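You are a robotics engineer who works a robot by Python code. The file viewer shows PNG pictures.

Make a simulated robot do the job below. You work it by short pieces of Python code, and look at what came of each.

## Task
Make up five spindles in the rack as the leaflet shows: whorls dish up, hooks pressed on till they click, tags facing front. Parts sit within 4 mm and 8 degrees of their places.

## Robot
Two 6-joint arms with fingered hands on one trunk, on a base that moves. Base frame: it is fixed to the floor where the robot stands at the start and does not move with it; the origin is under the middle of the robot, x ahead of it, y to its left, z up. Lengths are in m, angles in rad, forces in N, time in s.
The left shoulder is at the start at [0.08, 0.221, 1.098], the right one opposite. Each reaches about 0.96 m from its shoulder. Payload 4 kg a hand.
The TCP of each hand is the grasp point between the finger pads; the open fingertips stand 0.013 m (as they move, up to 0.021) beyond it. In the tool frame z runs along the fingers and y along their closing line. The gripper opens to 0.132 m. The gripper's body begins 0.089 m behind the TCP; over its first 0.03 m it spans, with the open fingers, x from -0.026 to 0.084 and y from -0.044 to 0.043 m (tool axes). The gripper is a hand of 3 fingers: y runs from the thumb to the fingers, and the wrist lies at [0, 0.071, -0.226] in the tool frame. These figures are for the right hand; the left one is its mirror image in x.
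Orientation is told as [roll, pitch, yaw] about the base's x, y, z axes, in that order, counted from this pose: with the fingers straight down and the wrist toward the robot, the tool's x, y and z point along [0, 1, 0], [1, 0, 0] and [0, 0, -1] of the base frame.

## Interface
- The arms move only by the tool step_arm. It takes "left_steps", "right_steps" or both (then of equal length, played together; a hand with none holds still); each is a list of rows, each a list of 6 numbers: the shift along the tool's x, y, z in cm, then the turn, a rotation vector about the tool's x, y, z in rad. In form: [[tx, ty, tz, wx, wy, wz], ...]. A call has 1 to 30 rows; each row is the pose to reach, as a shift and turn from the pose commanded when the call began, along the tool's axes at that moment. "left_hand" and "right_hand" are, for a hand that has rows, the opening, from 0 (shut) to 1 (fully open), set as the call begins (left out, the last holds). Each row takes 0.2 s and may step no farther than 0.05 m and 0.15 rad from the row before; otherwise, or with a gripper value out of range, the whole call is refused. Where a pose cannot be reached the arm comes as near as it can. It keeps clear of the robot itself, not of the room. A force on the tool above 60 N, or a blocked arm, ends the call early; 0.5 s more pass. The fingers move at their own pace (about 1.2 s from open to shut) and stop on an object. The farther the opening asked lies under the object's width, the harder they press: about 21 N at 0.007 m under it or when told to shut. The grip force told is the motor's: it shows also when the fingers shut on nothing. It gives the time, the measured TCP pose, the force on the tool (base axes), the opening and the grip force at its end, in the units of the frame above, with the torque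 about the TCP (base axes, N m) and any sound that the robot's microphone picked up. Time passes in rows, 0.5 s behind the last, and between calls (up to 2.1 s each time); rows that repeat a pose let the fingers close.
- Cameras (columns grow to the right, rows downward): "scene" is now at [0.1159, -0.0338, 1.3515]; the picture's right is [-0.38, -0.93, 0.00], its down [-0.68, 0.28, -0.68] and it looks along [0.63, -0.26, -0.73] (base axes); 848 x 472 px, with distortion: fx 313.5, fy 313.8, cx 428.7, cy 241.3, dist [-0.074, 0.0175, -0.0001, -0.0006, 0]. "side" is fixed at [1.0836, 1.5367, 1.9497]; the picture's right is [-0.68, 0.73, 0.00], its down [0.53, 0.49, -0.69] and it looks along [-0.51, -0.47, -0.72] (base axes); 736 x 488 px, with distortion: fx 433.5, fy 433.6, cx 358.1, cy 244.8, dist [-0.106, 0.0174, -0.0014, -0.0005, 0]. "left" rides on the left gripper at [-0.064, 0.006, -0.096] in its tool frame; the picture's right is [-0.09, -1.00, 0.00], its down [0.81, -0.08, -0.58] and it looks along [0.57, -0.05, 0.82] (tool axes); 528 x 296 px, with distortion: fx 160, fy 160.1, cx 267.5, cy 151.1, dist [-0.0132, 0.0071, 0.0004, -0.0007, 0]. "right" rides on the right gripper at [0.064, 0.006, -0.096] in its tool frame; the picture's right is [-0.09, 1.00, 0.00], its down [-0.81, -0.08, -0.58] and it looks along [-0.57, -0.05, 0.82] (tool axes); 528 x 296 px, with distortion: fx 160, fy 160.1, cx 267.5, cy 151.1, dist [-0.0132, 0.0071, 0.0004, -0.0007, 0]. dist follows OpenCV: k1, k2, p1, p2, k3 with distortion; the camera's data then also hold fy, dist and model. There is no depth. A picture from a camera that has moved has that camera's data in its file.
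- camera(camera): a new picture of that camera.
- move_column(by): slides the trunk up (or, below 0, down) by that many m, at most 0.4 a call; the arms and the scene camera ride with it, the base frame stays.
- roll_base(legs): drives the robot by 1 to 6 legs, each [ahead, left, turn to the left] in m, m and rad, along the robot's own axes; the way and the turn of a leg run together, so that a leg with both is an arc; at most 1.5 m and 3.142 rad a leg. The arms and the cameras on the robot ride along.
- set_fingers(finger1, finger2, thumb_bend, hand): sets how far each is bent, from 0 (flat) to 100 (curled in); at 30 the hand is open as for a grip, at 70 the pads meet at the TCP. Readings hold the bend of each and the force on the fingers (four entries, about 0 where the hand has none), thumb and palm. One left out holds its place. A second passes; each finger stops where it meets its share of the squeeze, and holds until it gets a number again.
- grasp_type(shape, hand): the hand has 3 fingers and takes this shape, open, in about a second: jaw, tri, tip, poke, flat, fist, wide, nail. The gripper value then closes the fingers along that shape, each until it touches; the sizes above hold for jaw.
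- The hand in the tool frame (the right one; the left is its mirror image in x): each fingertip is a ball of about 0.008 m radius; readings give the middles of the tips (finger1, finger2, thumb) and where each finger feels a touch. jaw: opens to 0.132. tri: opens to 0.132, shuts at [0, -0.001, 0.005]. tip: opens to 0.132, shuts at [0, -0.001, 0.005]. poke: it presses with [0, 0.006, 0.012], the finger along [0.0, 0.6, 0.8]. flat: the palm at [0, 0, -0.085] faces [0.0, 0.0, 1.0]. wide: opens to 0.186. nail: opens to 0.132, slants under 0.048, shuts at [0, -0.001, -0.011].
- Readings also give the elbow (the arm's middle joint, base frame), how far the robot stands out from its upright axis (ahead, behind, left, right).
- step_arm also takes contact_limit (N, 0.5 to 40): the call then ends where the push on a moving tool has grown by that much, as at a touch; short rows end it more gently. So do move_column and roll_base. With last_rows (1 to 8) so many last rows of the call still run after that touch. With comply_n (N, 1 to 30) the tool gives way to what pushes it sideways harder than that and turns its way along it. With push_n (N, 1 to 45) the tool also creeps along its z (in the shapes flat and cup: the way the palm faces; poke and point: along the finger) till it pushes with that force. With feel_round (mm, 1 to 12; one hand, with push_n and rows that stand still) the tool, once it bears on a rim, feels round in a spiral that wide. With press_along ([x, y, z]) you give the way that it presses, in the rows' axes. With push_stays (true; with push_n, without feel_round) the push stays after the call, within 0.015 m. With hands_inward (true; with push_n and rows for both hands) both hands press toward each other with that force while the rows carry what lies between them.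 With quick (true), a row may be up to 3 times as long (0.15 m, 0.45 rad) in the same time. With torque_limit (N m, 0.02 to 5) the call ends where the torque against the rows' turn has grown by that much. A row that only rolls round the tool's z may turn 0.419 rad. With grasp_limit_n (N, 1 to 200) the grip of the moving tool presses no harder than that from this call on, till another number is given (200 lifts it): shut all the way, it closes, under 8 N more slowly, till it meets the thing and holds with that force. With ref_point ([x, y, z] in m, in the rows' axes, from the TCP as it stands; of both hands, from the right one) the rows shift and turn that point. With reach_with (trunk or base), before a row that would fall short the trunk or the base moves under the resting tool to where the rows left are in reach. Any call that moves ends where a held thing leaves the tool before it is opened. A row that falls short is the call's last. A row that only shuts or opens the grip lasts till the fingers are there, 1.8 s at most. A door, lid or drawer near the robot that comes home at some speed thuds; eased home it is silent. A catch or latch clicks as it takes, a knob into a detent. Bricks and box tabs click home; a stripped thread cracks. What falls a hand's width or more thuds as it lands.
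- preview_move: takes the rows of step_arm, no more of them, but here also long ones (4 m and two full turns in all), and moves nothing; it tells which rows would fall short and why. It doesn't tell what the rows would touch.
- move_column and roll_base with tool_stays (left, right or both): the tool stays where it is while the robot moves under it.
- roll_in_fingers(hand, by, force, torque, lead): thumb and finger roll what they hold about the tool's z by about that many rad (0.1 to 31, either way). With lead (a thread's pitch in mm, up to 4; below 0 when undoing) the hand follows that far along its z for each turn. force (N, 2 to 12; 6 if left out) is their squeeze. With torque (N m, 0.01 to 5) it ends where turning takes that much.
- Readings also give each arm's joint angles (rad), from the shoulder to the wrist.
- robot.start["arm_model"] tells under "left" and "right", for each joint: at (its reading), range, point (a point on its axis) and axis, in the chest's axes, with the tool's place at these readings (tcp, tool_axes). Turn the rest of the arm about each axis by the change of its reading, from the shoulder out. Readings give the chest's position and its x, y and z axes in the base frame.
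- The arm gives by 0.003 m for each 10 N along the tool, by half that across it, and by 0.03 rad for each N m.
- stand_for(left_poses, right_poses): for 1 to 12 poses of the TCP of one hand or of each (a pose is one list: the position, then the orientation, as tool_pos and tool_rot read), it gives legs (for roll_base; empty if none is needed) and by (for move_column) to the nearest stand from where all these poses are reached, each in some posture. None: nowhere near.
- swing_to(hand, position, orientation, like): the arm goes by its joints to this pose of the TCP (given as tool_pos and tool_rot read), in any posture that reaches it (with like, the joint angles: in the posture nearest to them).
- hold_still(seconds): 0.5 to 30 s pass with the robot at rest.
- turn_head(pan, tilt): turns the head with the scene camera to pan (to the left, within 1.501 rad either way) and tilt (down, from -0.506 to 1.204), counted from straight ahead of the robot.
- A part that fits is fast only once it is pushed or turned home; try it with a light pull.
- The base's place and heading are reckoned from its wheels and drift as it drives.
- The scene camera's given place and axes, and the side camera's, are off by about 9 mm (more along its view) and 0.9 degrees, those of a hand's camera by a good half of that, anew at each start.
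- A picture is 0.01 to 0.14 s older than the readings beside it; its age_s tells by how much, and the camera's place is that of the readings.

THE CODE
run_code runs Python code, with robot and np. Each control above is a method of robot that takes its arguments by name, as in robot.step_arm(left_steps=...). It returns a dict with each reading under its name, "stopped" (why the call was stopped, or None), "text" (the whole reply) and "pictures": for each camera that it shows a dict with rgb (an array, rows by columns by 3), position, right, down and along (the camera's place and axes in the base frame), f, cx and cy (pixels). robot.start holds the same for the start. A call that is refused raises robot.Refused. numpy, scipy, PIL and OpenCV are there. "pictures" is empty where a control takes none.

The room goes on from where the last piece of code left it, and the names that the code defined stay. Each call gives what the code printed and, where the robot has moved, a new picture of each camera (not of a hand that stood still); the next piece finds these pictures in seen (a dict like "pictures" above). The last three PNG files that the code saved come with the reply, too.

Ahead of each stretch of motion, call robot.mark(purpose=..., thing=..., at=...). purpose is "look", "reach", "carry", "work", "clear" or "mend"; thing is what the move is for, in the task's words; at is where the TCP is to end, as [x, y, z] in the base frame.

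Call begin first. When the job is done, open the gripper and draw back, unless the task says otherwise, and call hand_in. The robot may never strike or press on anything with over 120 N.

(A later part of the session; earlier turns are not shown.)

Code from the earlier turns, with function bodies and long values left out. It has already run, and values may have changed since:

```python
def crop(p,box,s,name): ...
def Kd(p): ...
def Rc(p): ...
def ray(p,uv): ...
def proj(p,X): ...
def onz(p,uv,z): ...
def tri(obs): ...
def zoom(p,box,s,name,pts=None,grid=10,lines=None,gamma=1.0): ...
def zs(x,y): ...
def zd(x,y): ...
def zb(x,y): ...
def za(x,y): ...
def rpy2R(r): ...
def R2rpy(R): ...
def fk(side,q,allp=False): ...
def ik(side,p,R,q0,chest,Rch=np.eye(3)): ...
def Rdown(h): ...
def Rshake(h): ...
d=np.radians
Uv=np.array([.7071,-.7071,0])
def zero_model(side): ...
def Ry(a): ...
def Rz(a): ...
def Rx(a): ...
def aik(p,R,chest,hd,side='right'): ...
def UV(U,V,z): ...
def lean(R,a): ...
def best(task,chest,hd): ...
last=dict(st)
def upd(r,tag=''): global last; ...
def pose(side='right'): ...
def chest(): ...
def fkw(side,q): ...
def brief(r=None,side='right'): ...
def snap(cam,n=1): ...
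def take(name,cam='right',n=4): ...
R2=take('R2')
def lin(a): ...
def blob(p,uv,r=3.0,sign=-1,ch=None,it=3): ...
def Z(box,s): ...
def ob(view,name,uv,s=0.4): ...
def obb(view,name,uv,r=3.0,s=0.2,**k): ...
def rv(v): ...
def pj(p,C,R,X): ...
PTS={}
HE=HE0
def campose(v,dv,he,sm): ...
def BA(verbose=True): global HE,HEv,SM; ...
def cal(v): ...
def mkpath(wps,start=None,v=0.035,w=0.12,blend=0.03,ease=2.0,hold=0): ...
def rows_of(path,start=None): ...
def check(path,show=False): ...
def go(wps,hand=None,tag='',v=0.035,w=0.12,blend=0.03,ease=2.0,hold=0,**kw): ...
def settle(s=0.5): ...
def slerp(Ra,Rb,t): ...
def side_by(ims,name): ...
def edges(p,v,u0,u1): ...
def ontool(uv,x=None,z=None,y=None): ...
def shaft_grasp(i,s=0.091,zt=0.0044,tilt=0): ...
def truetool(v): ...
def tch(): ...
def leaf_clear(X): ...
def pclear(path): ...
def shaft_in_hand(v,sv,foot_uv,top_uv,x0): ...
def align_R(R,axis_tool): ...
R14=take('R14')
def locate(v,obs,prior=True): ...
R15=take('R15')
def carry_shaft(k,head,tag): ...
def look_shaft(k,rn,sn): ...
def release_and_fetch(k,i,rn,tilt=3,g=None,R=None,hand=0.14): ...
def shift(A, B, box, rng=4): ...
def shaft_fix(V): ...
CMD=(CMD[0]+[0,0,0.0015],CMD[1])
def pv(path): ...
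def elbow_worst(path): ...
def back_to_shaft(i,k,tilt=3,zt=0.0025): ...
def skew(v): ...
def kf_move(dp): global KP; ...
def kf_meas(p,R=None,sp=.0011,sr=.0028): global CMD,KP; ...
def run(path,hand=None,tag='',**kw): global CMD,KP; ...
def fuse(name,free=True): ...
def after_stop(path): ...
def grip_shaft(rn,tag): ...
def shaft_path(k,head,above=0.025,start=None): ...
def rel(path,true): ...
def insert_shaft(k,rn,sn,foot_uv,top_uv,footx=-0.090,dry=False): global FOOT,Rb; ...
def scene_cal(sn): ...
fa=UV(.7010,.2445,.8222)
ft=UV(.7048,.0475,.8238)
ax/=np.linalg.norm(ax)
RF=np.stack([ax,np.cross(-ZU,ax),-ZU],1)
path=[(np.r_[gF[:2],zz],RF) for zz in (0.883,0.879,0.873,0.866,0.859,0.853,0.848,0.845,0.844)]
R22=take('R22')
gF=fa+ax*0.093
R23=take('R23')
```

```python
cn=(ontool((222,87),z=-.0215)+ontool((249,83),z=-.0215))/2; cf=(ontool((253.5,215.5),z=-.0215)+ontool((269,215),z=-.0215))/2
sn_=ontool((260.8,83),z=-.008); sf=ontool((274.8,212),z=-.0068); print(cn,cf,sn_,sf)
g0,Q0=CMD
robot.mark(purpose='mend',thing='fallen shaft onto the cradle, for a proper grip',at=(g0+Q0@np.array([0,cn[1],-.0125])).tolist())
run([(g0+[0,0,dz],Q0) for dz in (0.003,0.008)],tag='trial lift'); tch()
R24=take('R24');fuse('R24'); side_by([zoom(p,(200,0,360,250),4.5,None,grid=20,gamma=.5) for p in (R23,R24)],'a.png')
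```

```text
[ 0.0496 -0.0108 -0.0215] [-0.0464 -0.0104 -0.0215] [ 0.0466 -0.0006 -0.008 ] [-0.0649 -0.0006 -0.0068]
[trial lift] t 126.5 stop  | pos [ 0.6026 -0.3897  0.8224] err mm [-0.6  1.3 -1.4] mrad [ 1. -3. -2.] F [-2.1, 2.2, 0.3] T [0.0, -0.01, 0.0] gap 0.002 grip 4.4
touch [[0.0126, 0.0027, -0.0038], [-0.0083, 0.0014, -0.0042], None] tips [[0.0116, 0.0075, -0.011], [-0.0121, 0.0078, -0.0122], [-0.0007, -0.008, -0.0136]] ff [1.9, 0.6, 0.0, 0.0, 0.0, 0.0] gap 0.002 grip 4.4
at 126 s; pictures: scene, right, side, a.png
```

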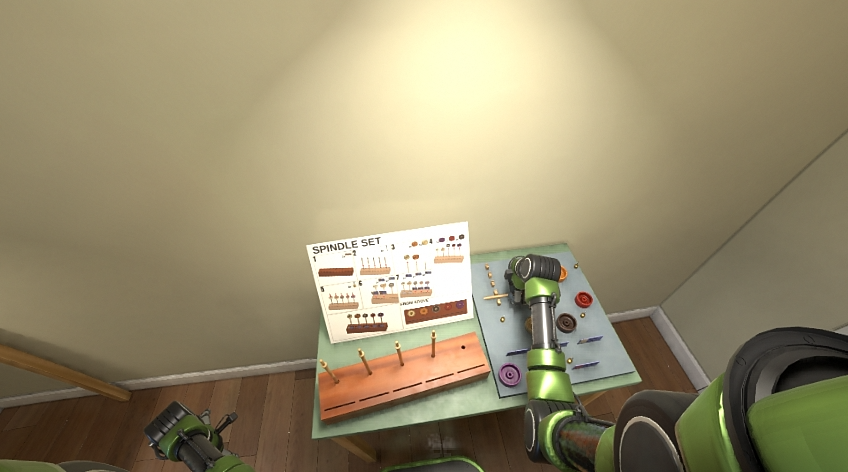

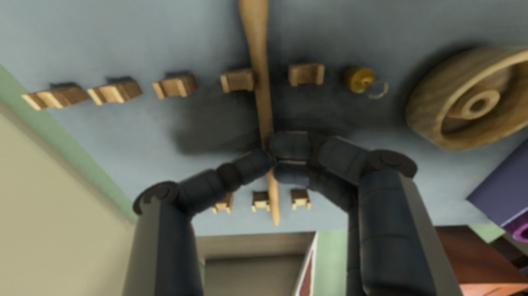

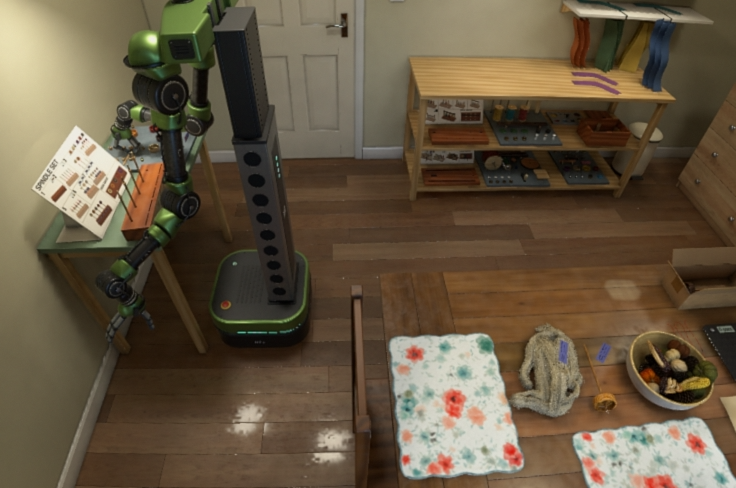

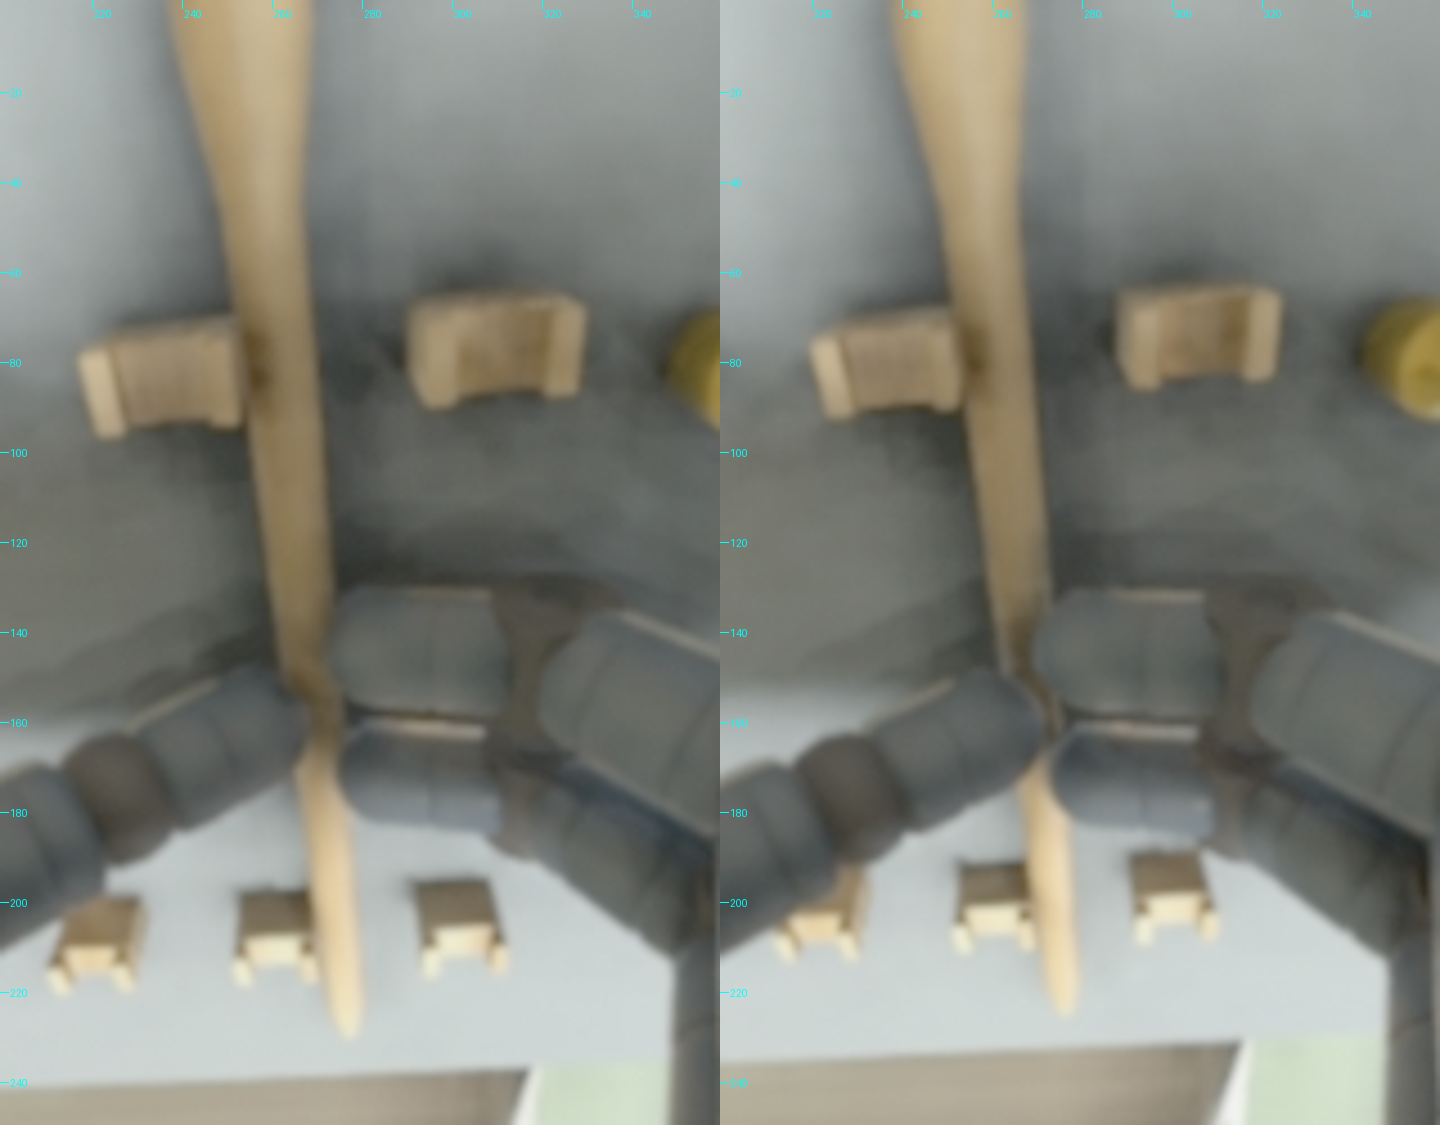

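```python
g1=g0.copy(); g1[2]=0.8172; Q1=Q0@Rx(d(2.0)); g1=g1+Q0@np.array([0,0,-.008])-Q1@np.array([0,0,-.008])
robot.mark(purpose='mend',thing='fallen shaft, pinch it again clear of the posts',at=(g1+Q0[:,1]*.0045).tolist())
path=[CMD]*2+[(CMD[0]*.5+g1*.5,Q1),(g1,Q1),(g1+Q0[:,1]*.002,Q1),(g1+Q0[:,1]*.0045,Q1)]
run(path,hand=0.0105/0.132,tag='regrip'); tch()
run([CMD]*7,push_n=4,tag='press'); tch()
R25=take('R25');fuse('R25',False); side_by([zoom(p,(200,0,360,250),4.5,None,grid=20,gamma=.5) for p in (R23,R25)],'a.png')
```

```text
[regrip] t 128.7 stop  | pos [ 0.5985 -0.391   0.8173] err mm [-1.7 -2.9  0.1] mrad [-2.  1. -0.] F [0.7, -0.6, 1.2] T [-0.01, -0.03, 0.0] gap 0.0105 grip 0.1
touch None tips [[0.0128, 0.0126, -0.0105], [-0.0121, 0.0131, -0.011], [0.0008, -0.014, -0.0121]] ff [0.0, 0.0, 0.1, 0.1, 0.1, 0.0] gap 0.0105 grip 0.1
[press] t 130.7 stop  | pos [ 0.5983 -0.3894  0.8155] err mm [-1.   0.2 -1.8] mrad [-8.  2. -4.] F [-1.2, -1.1, 4.2] T [-0.05, -0.02, 0.01] gap 0.0115 grip 0.0
touch [None, None, [-0.0022, -0.0121, -0.0015]] tips [[0.0128, 0.0126, -0.0105], [-0.0121, 0.0131, -0.011], [0.0008, -0.014, -0.0121]] ff [0.1, 0.0, 0.0, 0.0, 4.6, 0.0] gap 0.0115 grip 0.0
at 131 s; pictures: scene, right, side, a.png
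```

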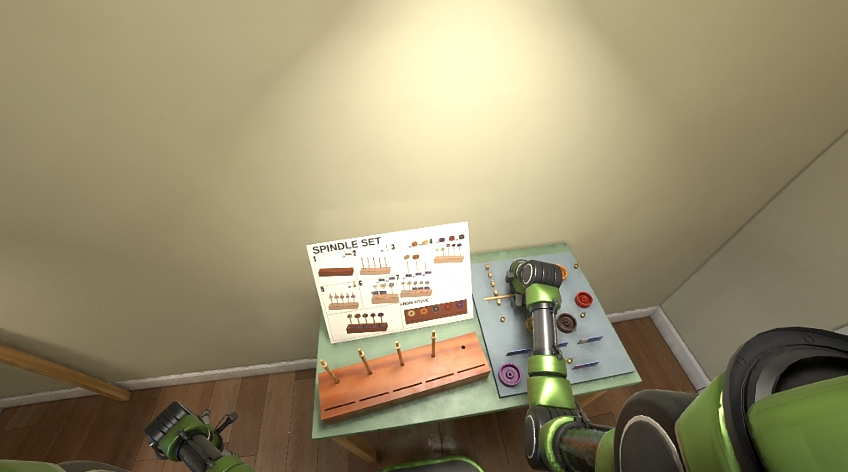

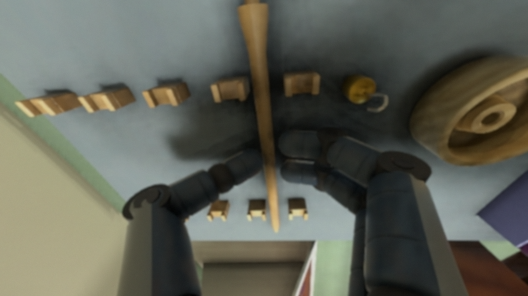

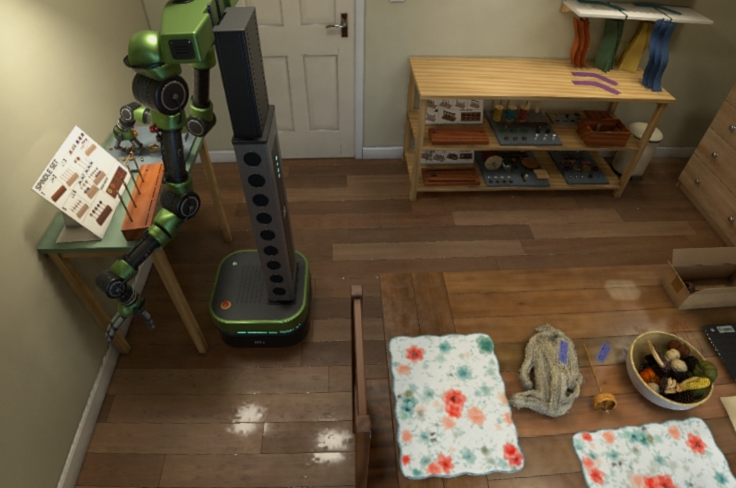

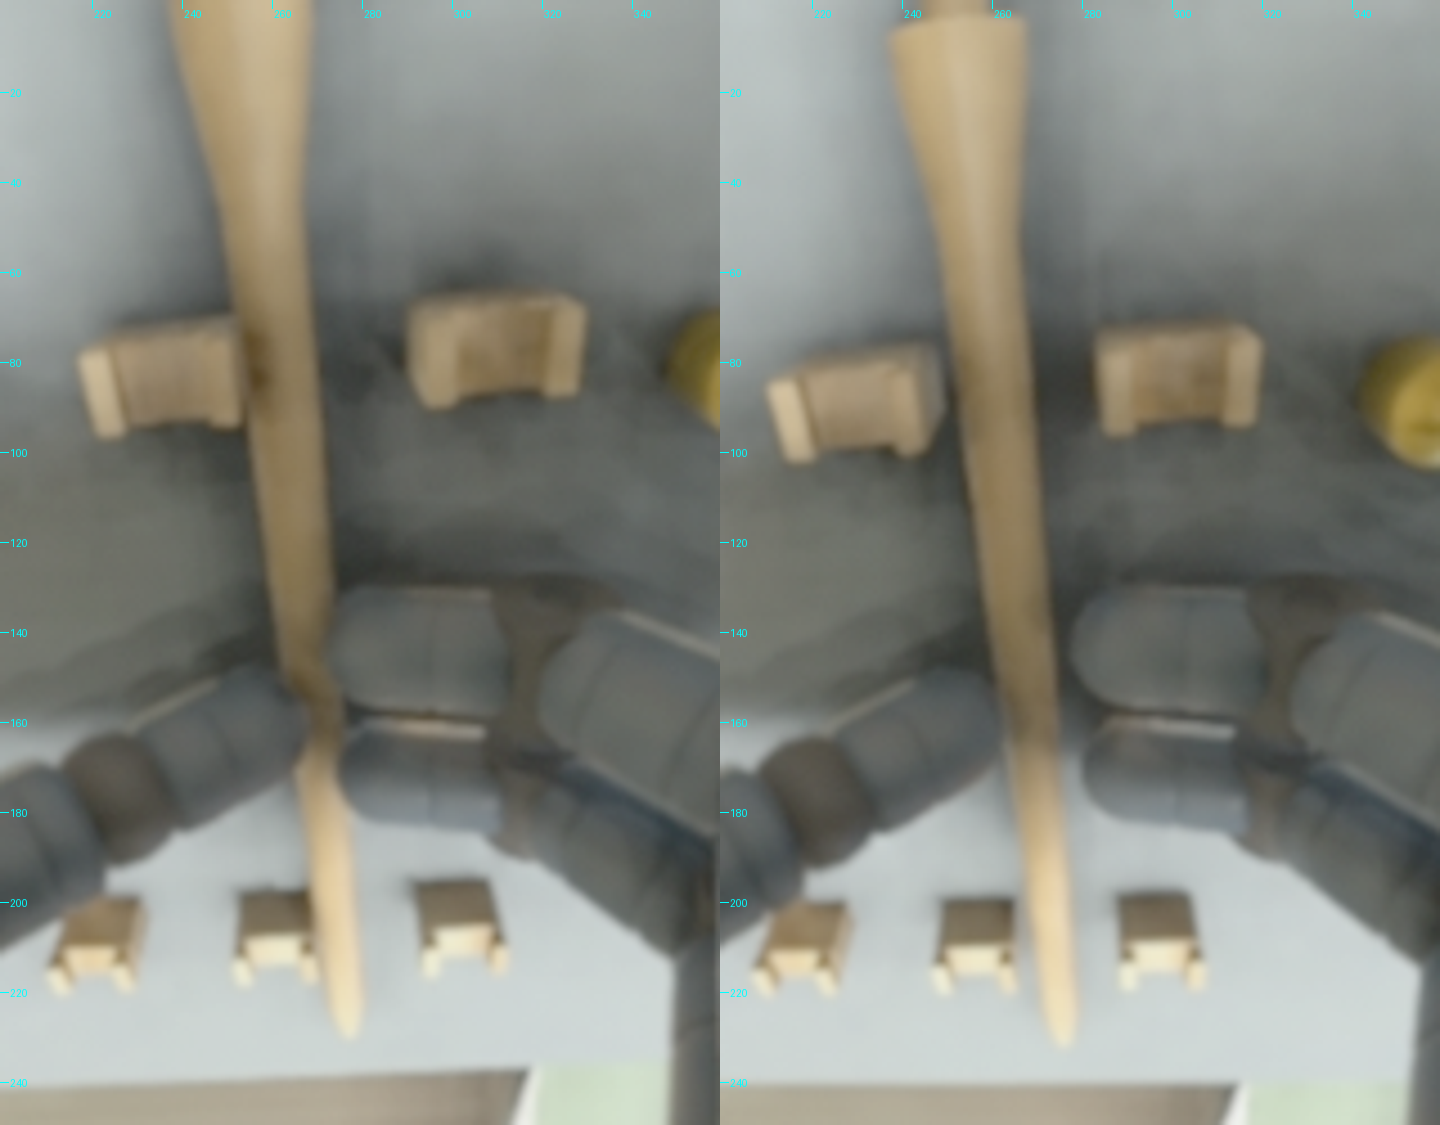

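```python
run([CMD]*6,hand=0,push_n=3,grasp_limit_n=5,tag='shut nail'); tch()
R26=take('R26');fuse('R26',False)
g0,Q0=CMD
run([(g0+[0,0,dz],Q0) for dz in (0.002,0.005,0.008)],tag='trial lift'); tch()
R27=take('R27');fuse('R27'); side_by([zoom(p,(200,0,360,250),4.5,None,grid=20,gamma=.5) for p in (R26,R27)],'a.png')
```

```text
[shut nail] t 132.4 stop  | pos [ 0.5985 -0.3894  0.8155] err mm [0.2 0.  0. ] mrad [-4.  4.  0.] F [0.3, 0.2, 3.3] T [0.02, 0.01, 0.0] gap 0.0035 grip 5.2
touch [[0.0126, 0.0037, -0.0093], [-0.0109, 0.0036, -0.0085], [-0.0004, -0.0052, -0.0083]] tips [[0.0122, 0.0101, -0.0116], [-0.0123, 0.0097, -0.0104], [-0.0003, -0.0099, -0.013]] ff [1.6, 2.2, 0.0, 0.1, 5.6, 0.1] gap 0.0035 grip 5.2
[trial lift] t 133.4 stop  | pos [ 0.5992 -0.3893  0.8217] err mm [ 0.7  0.1 -1.8] mrad [-3.  3.  0.] F [-0.1, 0.1, -0.3] T [-0.02, 0.03, 0.01] gap 0.0036 grip 4.9
touch [[0.0121, 0.0026, -0.008], [-0.0114, 0.0033, -0.0086], [0.0002, -0.0041, -0.0096]] tips [[0.0122, 0.0101, -0.0116], [-0.0123, 0.0097, -0.0104], [-0.0003, -0.0099, -0.013]] ff [1.6, 1.6, 0.0, 0.1, 3.2, 0.0] gap 0.0036 grip 4.9
at 133 s; pictures: scene, right, side, a.png
```

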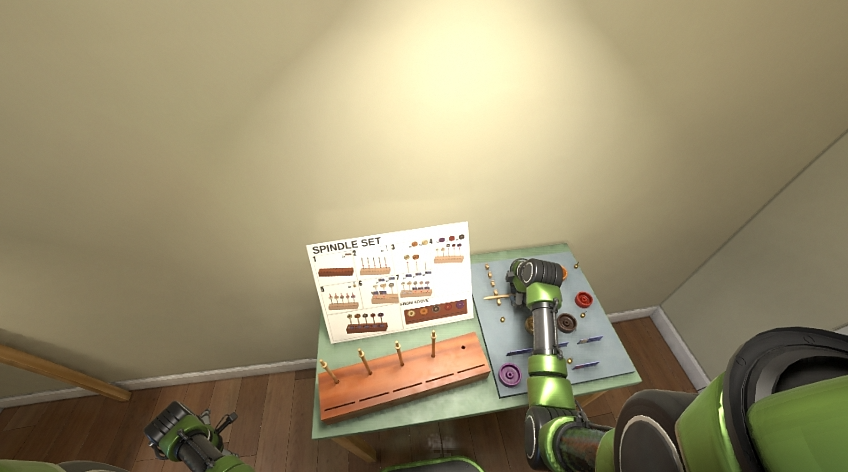

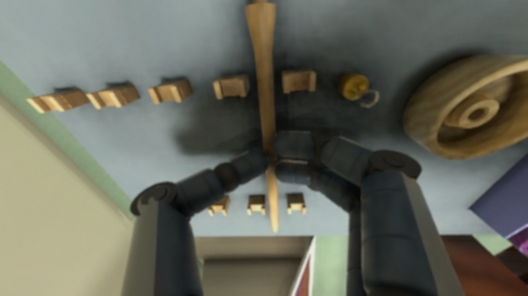

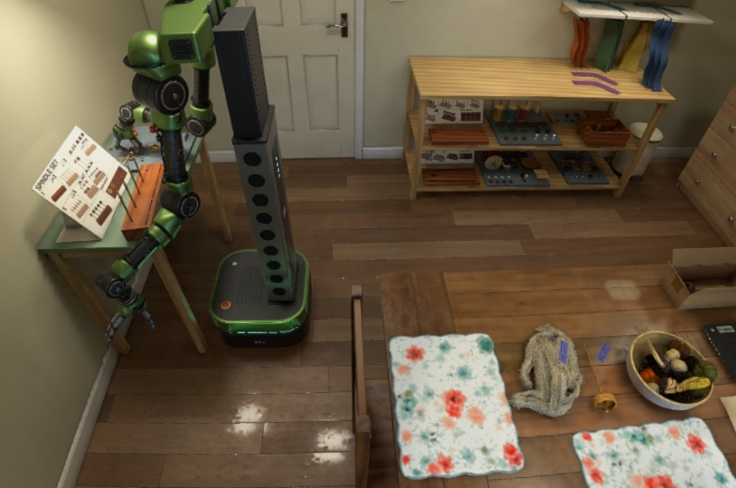

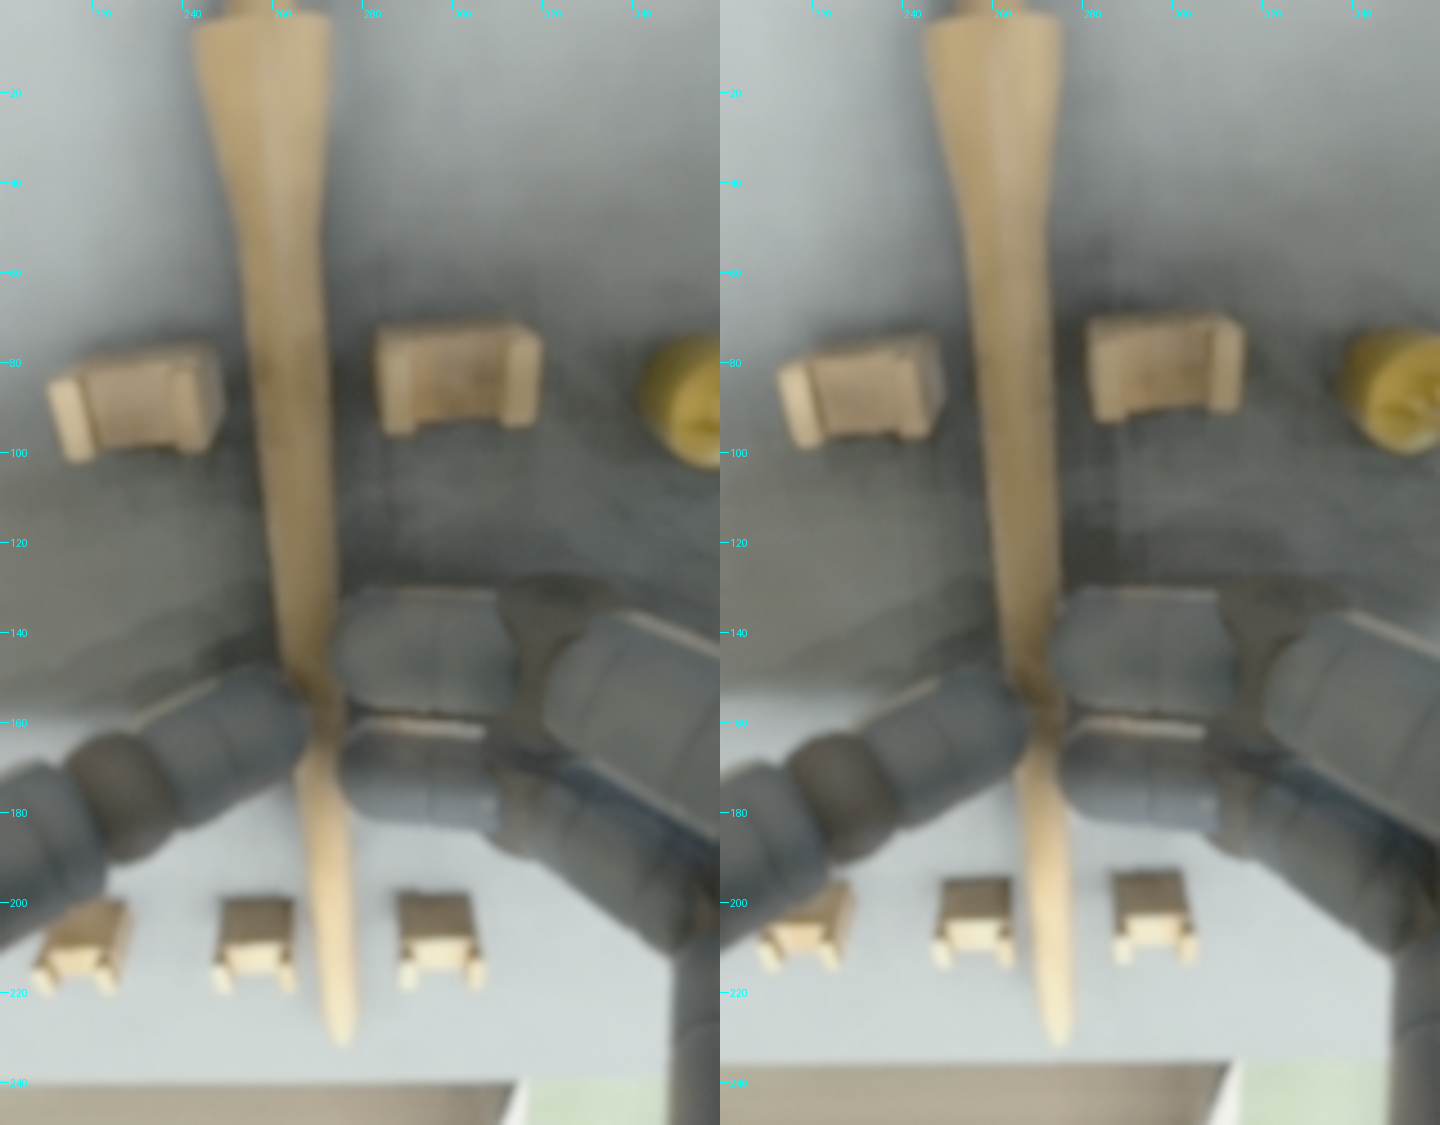

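```python
t,R=CMD; zc=(R.T@(np.r_[t[:2],0.8375]-t))[2]; print(zc)
cn=(ontool((217,89.5),z=zc)+ontool((242.5,88),z=zc))/2; cf=(ontool((248.5,210.5),z=zc)+ontool((263,210),z=zc))/2
sn_=ontool((265.6,88),z=-.008); sf=ontool((273.3,210),z=-.007); print(cn,cf,sn_,sf)
W=lambda X:t+R@X
ca=W(cn)-W(cf); sa=W(sn_)-W(sf); yaw=np.arctan2(ca[1],ca[0])-np.arctan2(sa[1],sa[0]); print('yaw',np.degrees(yaw),'shaft pitch',np.degrees(sa[2]/np.linalg.norm(sa)))
def on_line(A,B,x=0): return A+(B-A)*(x-A[0])/(B[0]-A[0])
sm=on_line(sn_,sf); cm=W(on_line(cn,cf)); print(sm,cm,cm@Uv,W(sm))
Rn=Rz(yaw)@R
def at(zz,c=cm): return np.r_[c[:2],zz]-Rn@sm
here=W(sm)
path=mkpath([(at(0.845,here),Rn),(at(0.845),Rn),(at(0.8362),Rn)],v=0.006,blend=0.004,ease=1)
run(path,tag='onto cradle'); tch()
R28=take('R28');fuse('R28',False); side_by([zoom(p,(200,0,360,250),4.5,None,grid=20,gamma=.5) for p in (R27,R28)],'a.png')
```

```text
-0.016021379224357868
[ 0.0471 -0.015  -0.016 ] [-0.0476 -0.0152 -0.016 ] [ 0.044   0.0016 -0.008 ] [-0.0614 -0.0017 -0.007 ]
yaw 1.659558779235242 shaft pitch 0.5178176758078508
[ 0.      0.0002 -0.0076] [ 0.6098 -0.3987  0.838 ] 0.713078092005962 [ 0.599  -0.3883  0.829 ]
[onto cradle] t 135.4 stop stopped in row 8 (right hand): the held thing left the tool; | pos [ 0.6094 -0.3991  0.8341] err mm [-0.7 -0.1  5.5] mrad [ 3. -2. -2.] F [-0.4, 1.3, -0.5] T [0.01, 0.01, 0.0] gap 0.0001 grip 5.2
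touch None tips [[0.0121, 0.0079, -0.0108], [-0.0122, 0.0061, -0.0117], [0.0003, -0.0085, -0.0121]] ff [0.1, 0.0, 0.0, 0.0, 0.0, 0.0] gap 0.0001 grip 5.2
at 136 s; pictures: scene, right, side, a.png
```

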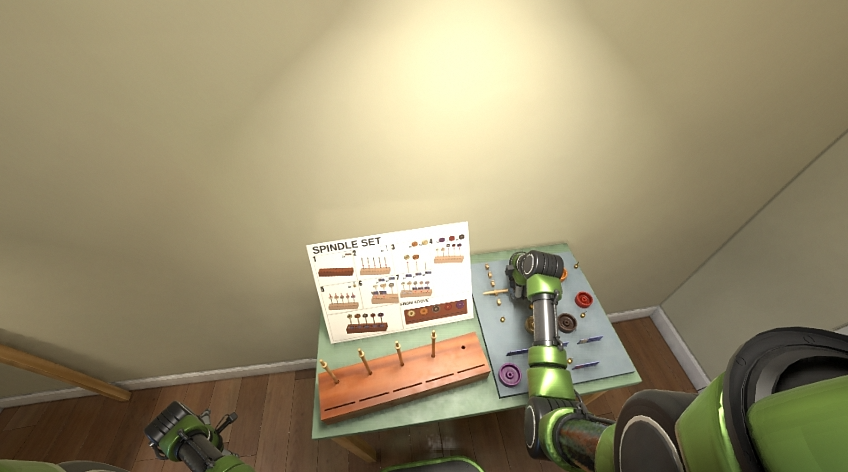

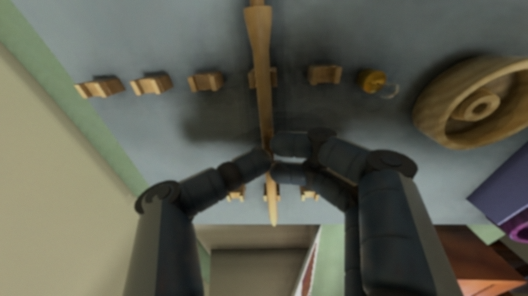

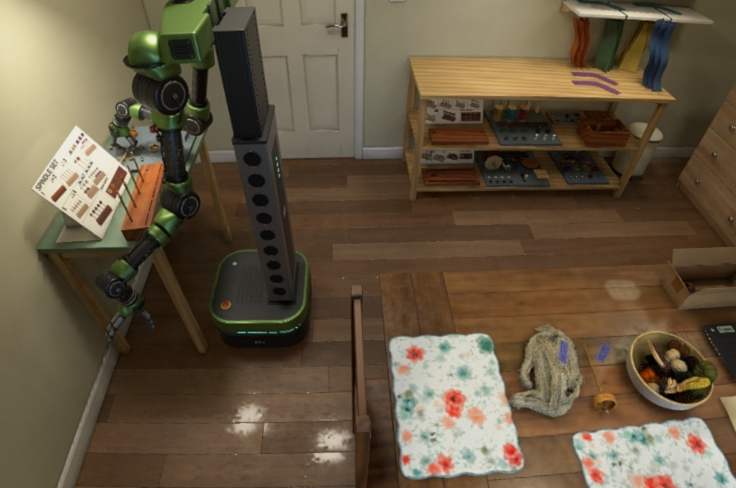

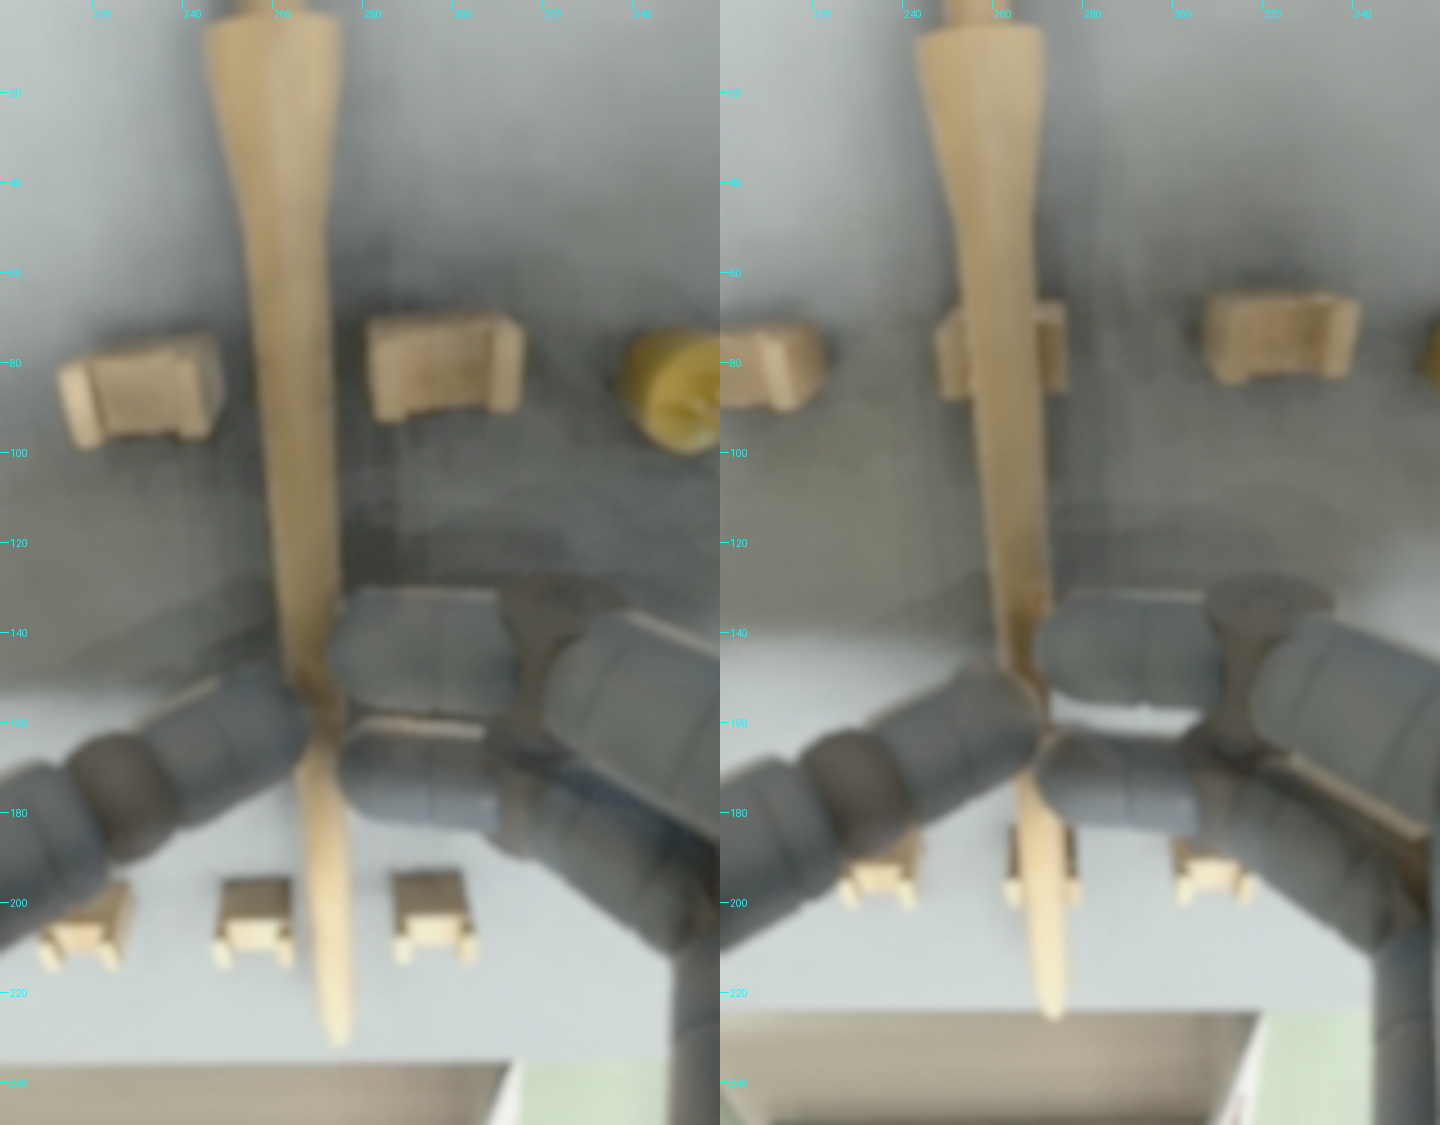

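```python
g,R=shaft_grasp(2,tilt=3,zt=0.0022)
robot.mark(purpose='mend',thing='last shaft, proper grip on the cradle',at=g.tolist())
run([(g+[0,0,.004],R),(g+[0,0,.009],R)],tag='up')
r=upd(robot.grasp_type(shape='jaw',hand='right'))
run([(g+[0,0,.009],R)]*5+[(g+[0,0,dz],R) for dz in (.007,.004,.002,0)],hand=0.14,grasp_limit_n=10,tag='down')
R29=take('R29');fuse('R29'); x=shaft_fix(R29)
side_by([zoom(p,(235,50,305,228),5.5,None,gamma=.45) for p in (R14,R15,R29)],'b.png')
```

```text
[up] t 136.5 stop  | pos [ 0.6119 -0.398   0.8457] err mm [-0.8 -0.2 -1. ] mrad [4. 1. 1.] F [-0.4, 0.6, 0.7] T [0.02, 0.03, 0.01] gap 0.0001 grip 5.0
[down] t 139.8 stop  | pos [ 0.6134 -0.3976  0.8382] err mm [0.7 0.2 0.5] mrad [4. 1. 1.] F [0.1, 0.6, 0.1] T [0.0, 0.0, 0.01] gap 0.0202 grip 1.5
shift near [ 0.6188 -1.4652] far [0.4494 0.9539]
shaft offset against R14, tool mm [ 0.9813  0.4752 -2.0208]
at 140 s; pictures: scene, right, side, b.png
```

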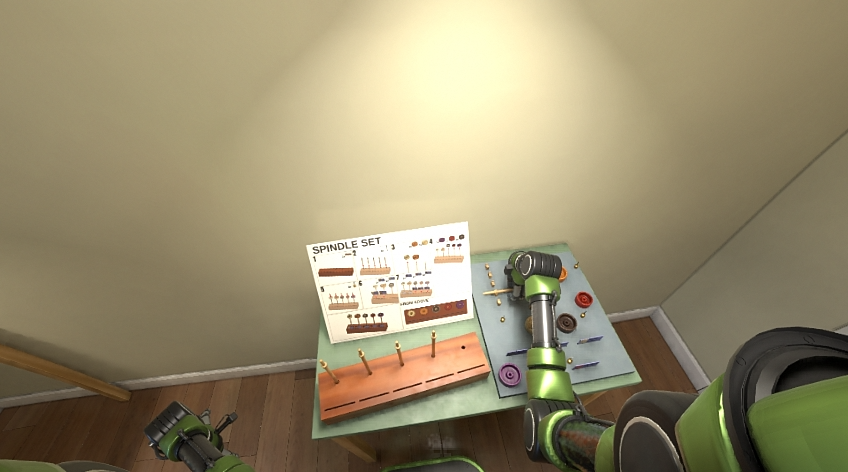

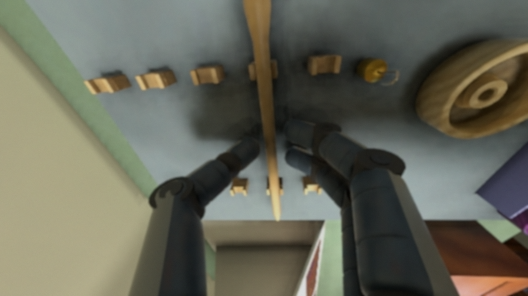

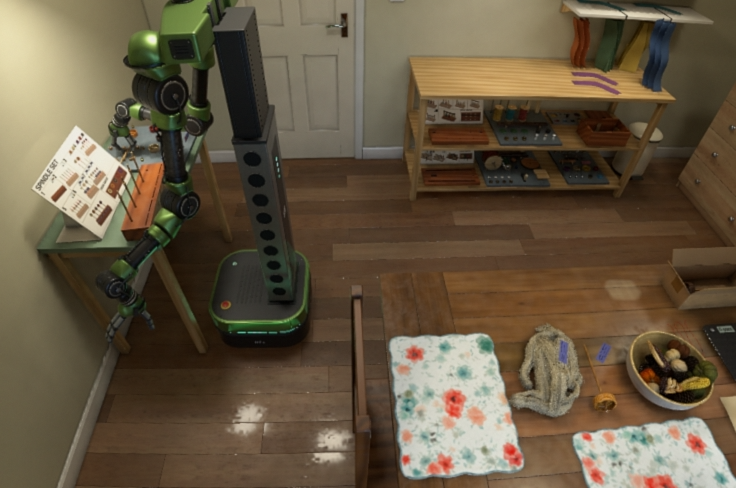

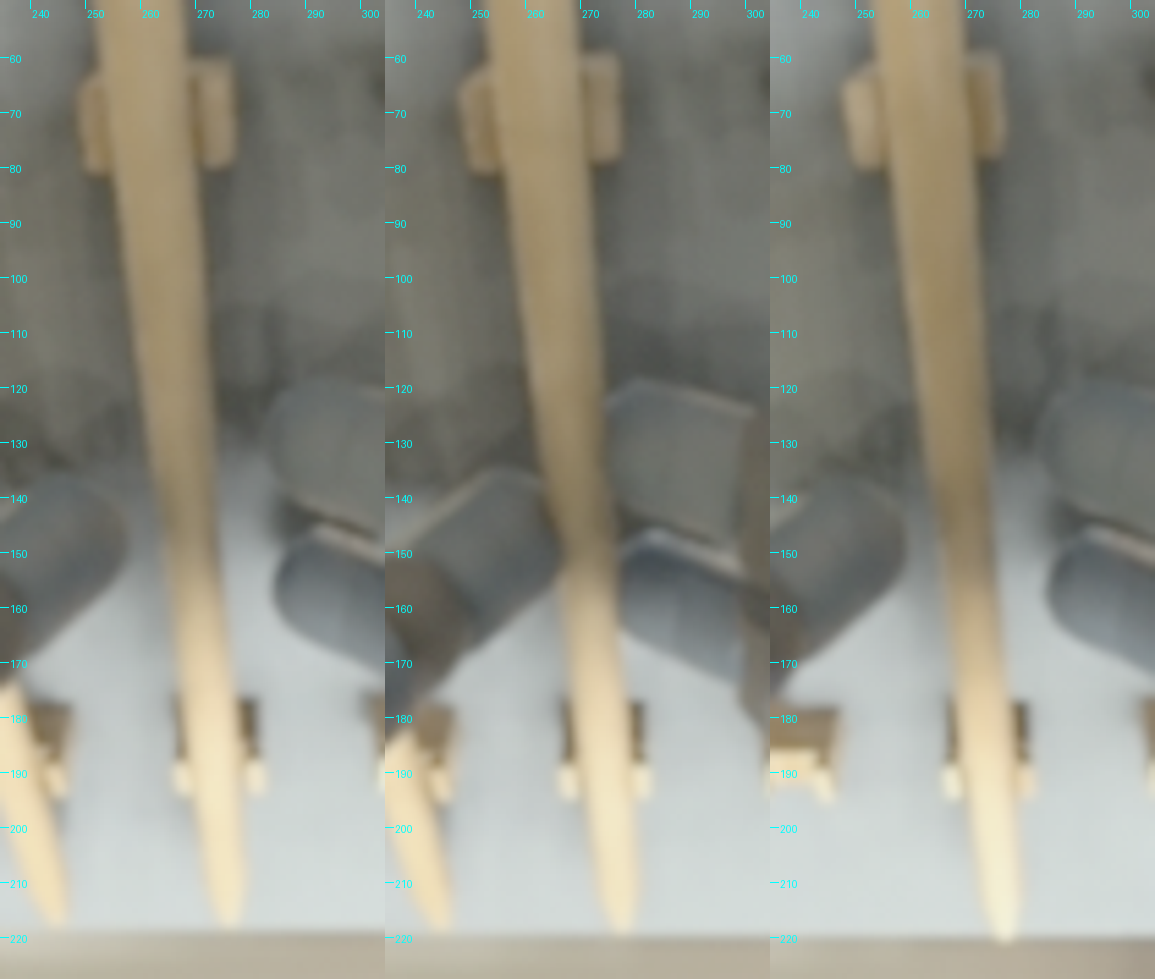

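```python
run([(CMD[0]+CMD[1]@np.array([0,.0005,-.0003]),CMD[1])]*7,hand=0,tag='grip last'); tch()
V=take('R29g');fuse('R29g')
side_by([zoom(p,(235,50,305,228),5.5,None,gamma=.45) for p in (R15,V)],'a.png')
TIP=np.array([-0.0915,0.0003,0.003])
path=mkpath(shaft_path(5,-42,above=0.015),blend=0.06,w=0.13); print(len(path),elbow_worst(path),pclear(path),pv(path))
Rb=Rshake(d(-42)); print(pv(path+[(PTS['h5']+[0,0,-0.02]-Rb@TIP,Rb),(PTS['h5']+[0,0,-0.05]-Rb@TIP,Rb),(PTS['h5']+[0,0,-0.05]-Rb@TIP-Rb[:,2]*.03,Rb)]))
```

```text
[grip last] t 142.2 stop  | pos [ 0.6136 -0.3973  0.8386] err mm [ 0.5 -0.3  0.6] mrad [2. 0. 0.] F [0.2, -0.4, -0.3] T [0.01, 0.01, 0.02] gap 0.0044 grip 10.1
touch [[0.0124, 0.0034, 0.0051], [-0.0113, 0.0041, 0.0036], [-0.0001, -0.0042, 0.0047]] tips [[0.0114, 0.0093, 0.0053], [-0.0117, 0.0098, 0.0051], [0.0003, -0.0098, 0.0031]] ff [4.1, 4.9, 0.1, 0.0, 9.7, 0.0] gap 0.0044 grip 10.1
20 -0.01955651286217258 (np.float64(0.027269605276481562), np.float64(0.0722146262167432)) every row is in reach
every row is in reach
at 142 s; pictures: scene, right, side, a.png
```

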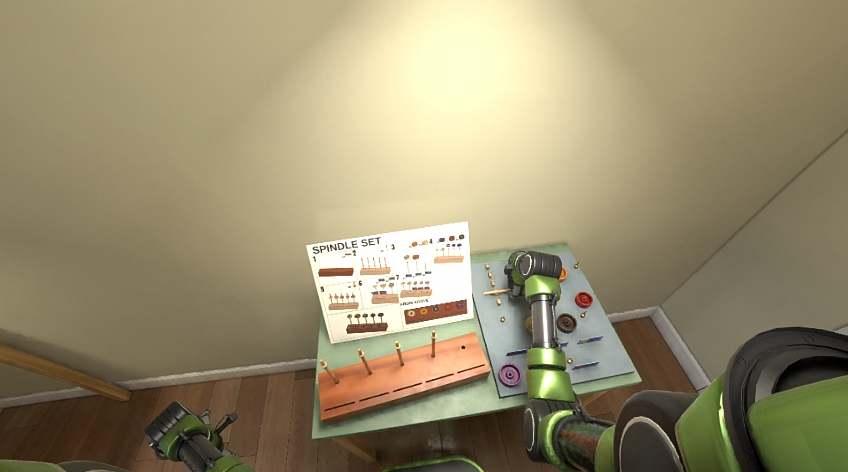

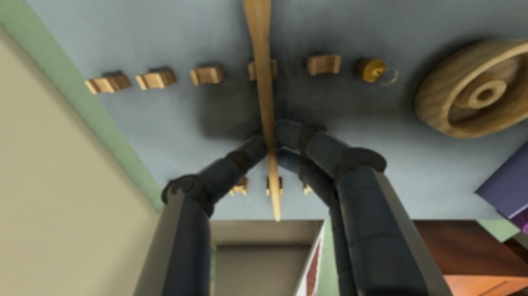

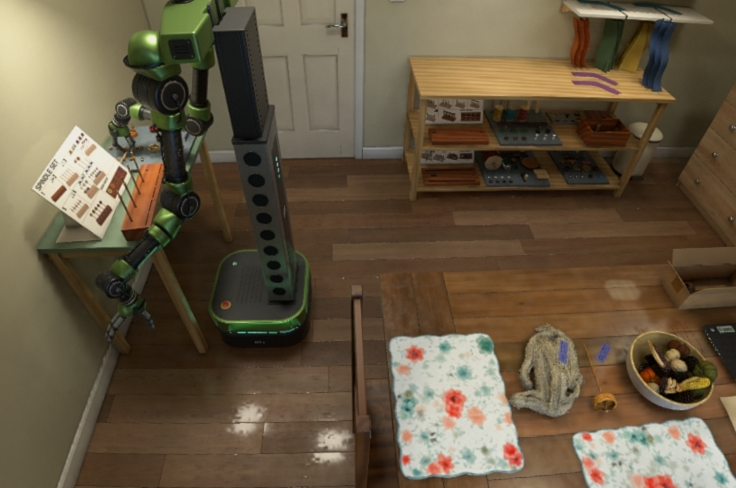

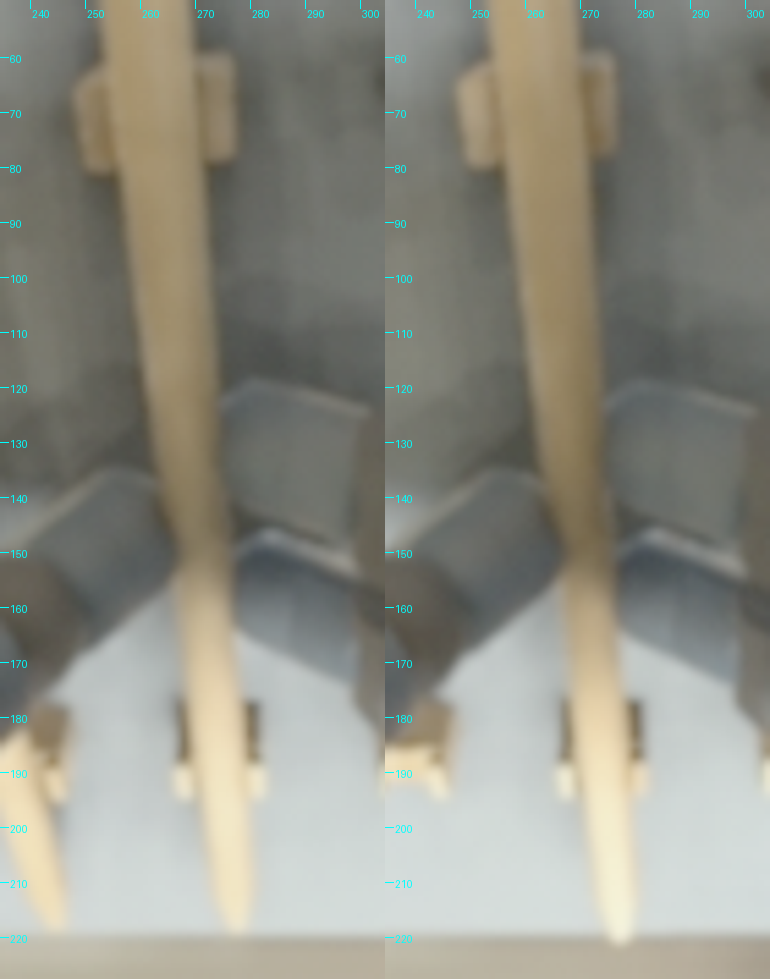

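```python
carry_shaft(5,-42,'carry last'); look_shaft(5,'R30','S30')
```

```text
20 0.15521742011107964 (np.float64(0.027269605276481562), np.float64(0.0722146262167432))
every row is in reach
[carry last] t 146.7 stop  | pos [ 0.6206 -0.1395  0.9677] err mm [-2.7  0.6 -1.1] mrad [ 0. -6. -3.] F [-0.4, 0.4, -0.3] T [-0.03, -0.03, -0.01] gap 0.0045 grip 9.5
touch [[0.011, 0.0043, 0.0051], [-0.0125, 0.0033, 0.0052], [-0.0003, -0.0038, 0.0039]] tips [[0.0118, 0.0088, 0.0052], [-0.0117, 0.0098, 0.0051], [0.0004, -0.0106, 0.0034]] ff [4.8, 4.6, 0.0, 0.0, 9.4, 0.0] gap 0.0045 grip 9.5
scene box (441, 295, 491, 355)
at 147 s; pictures: scene, right, side, a.png, b.png
```

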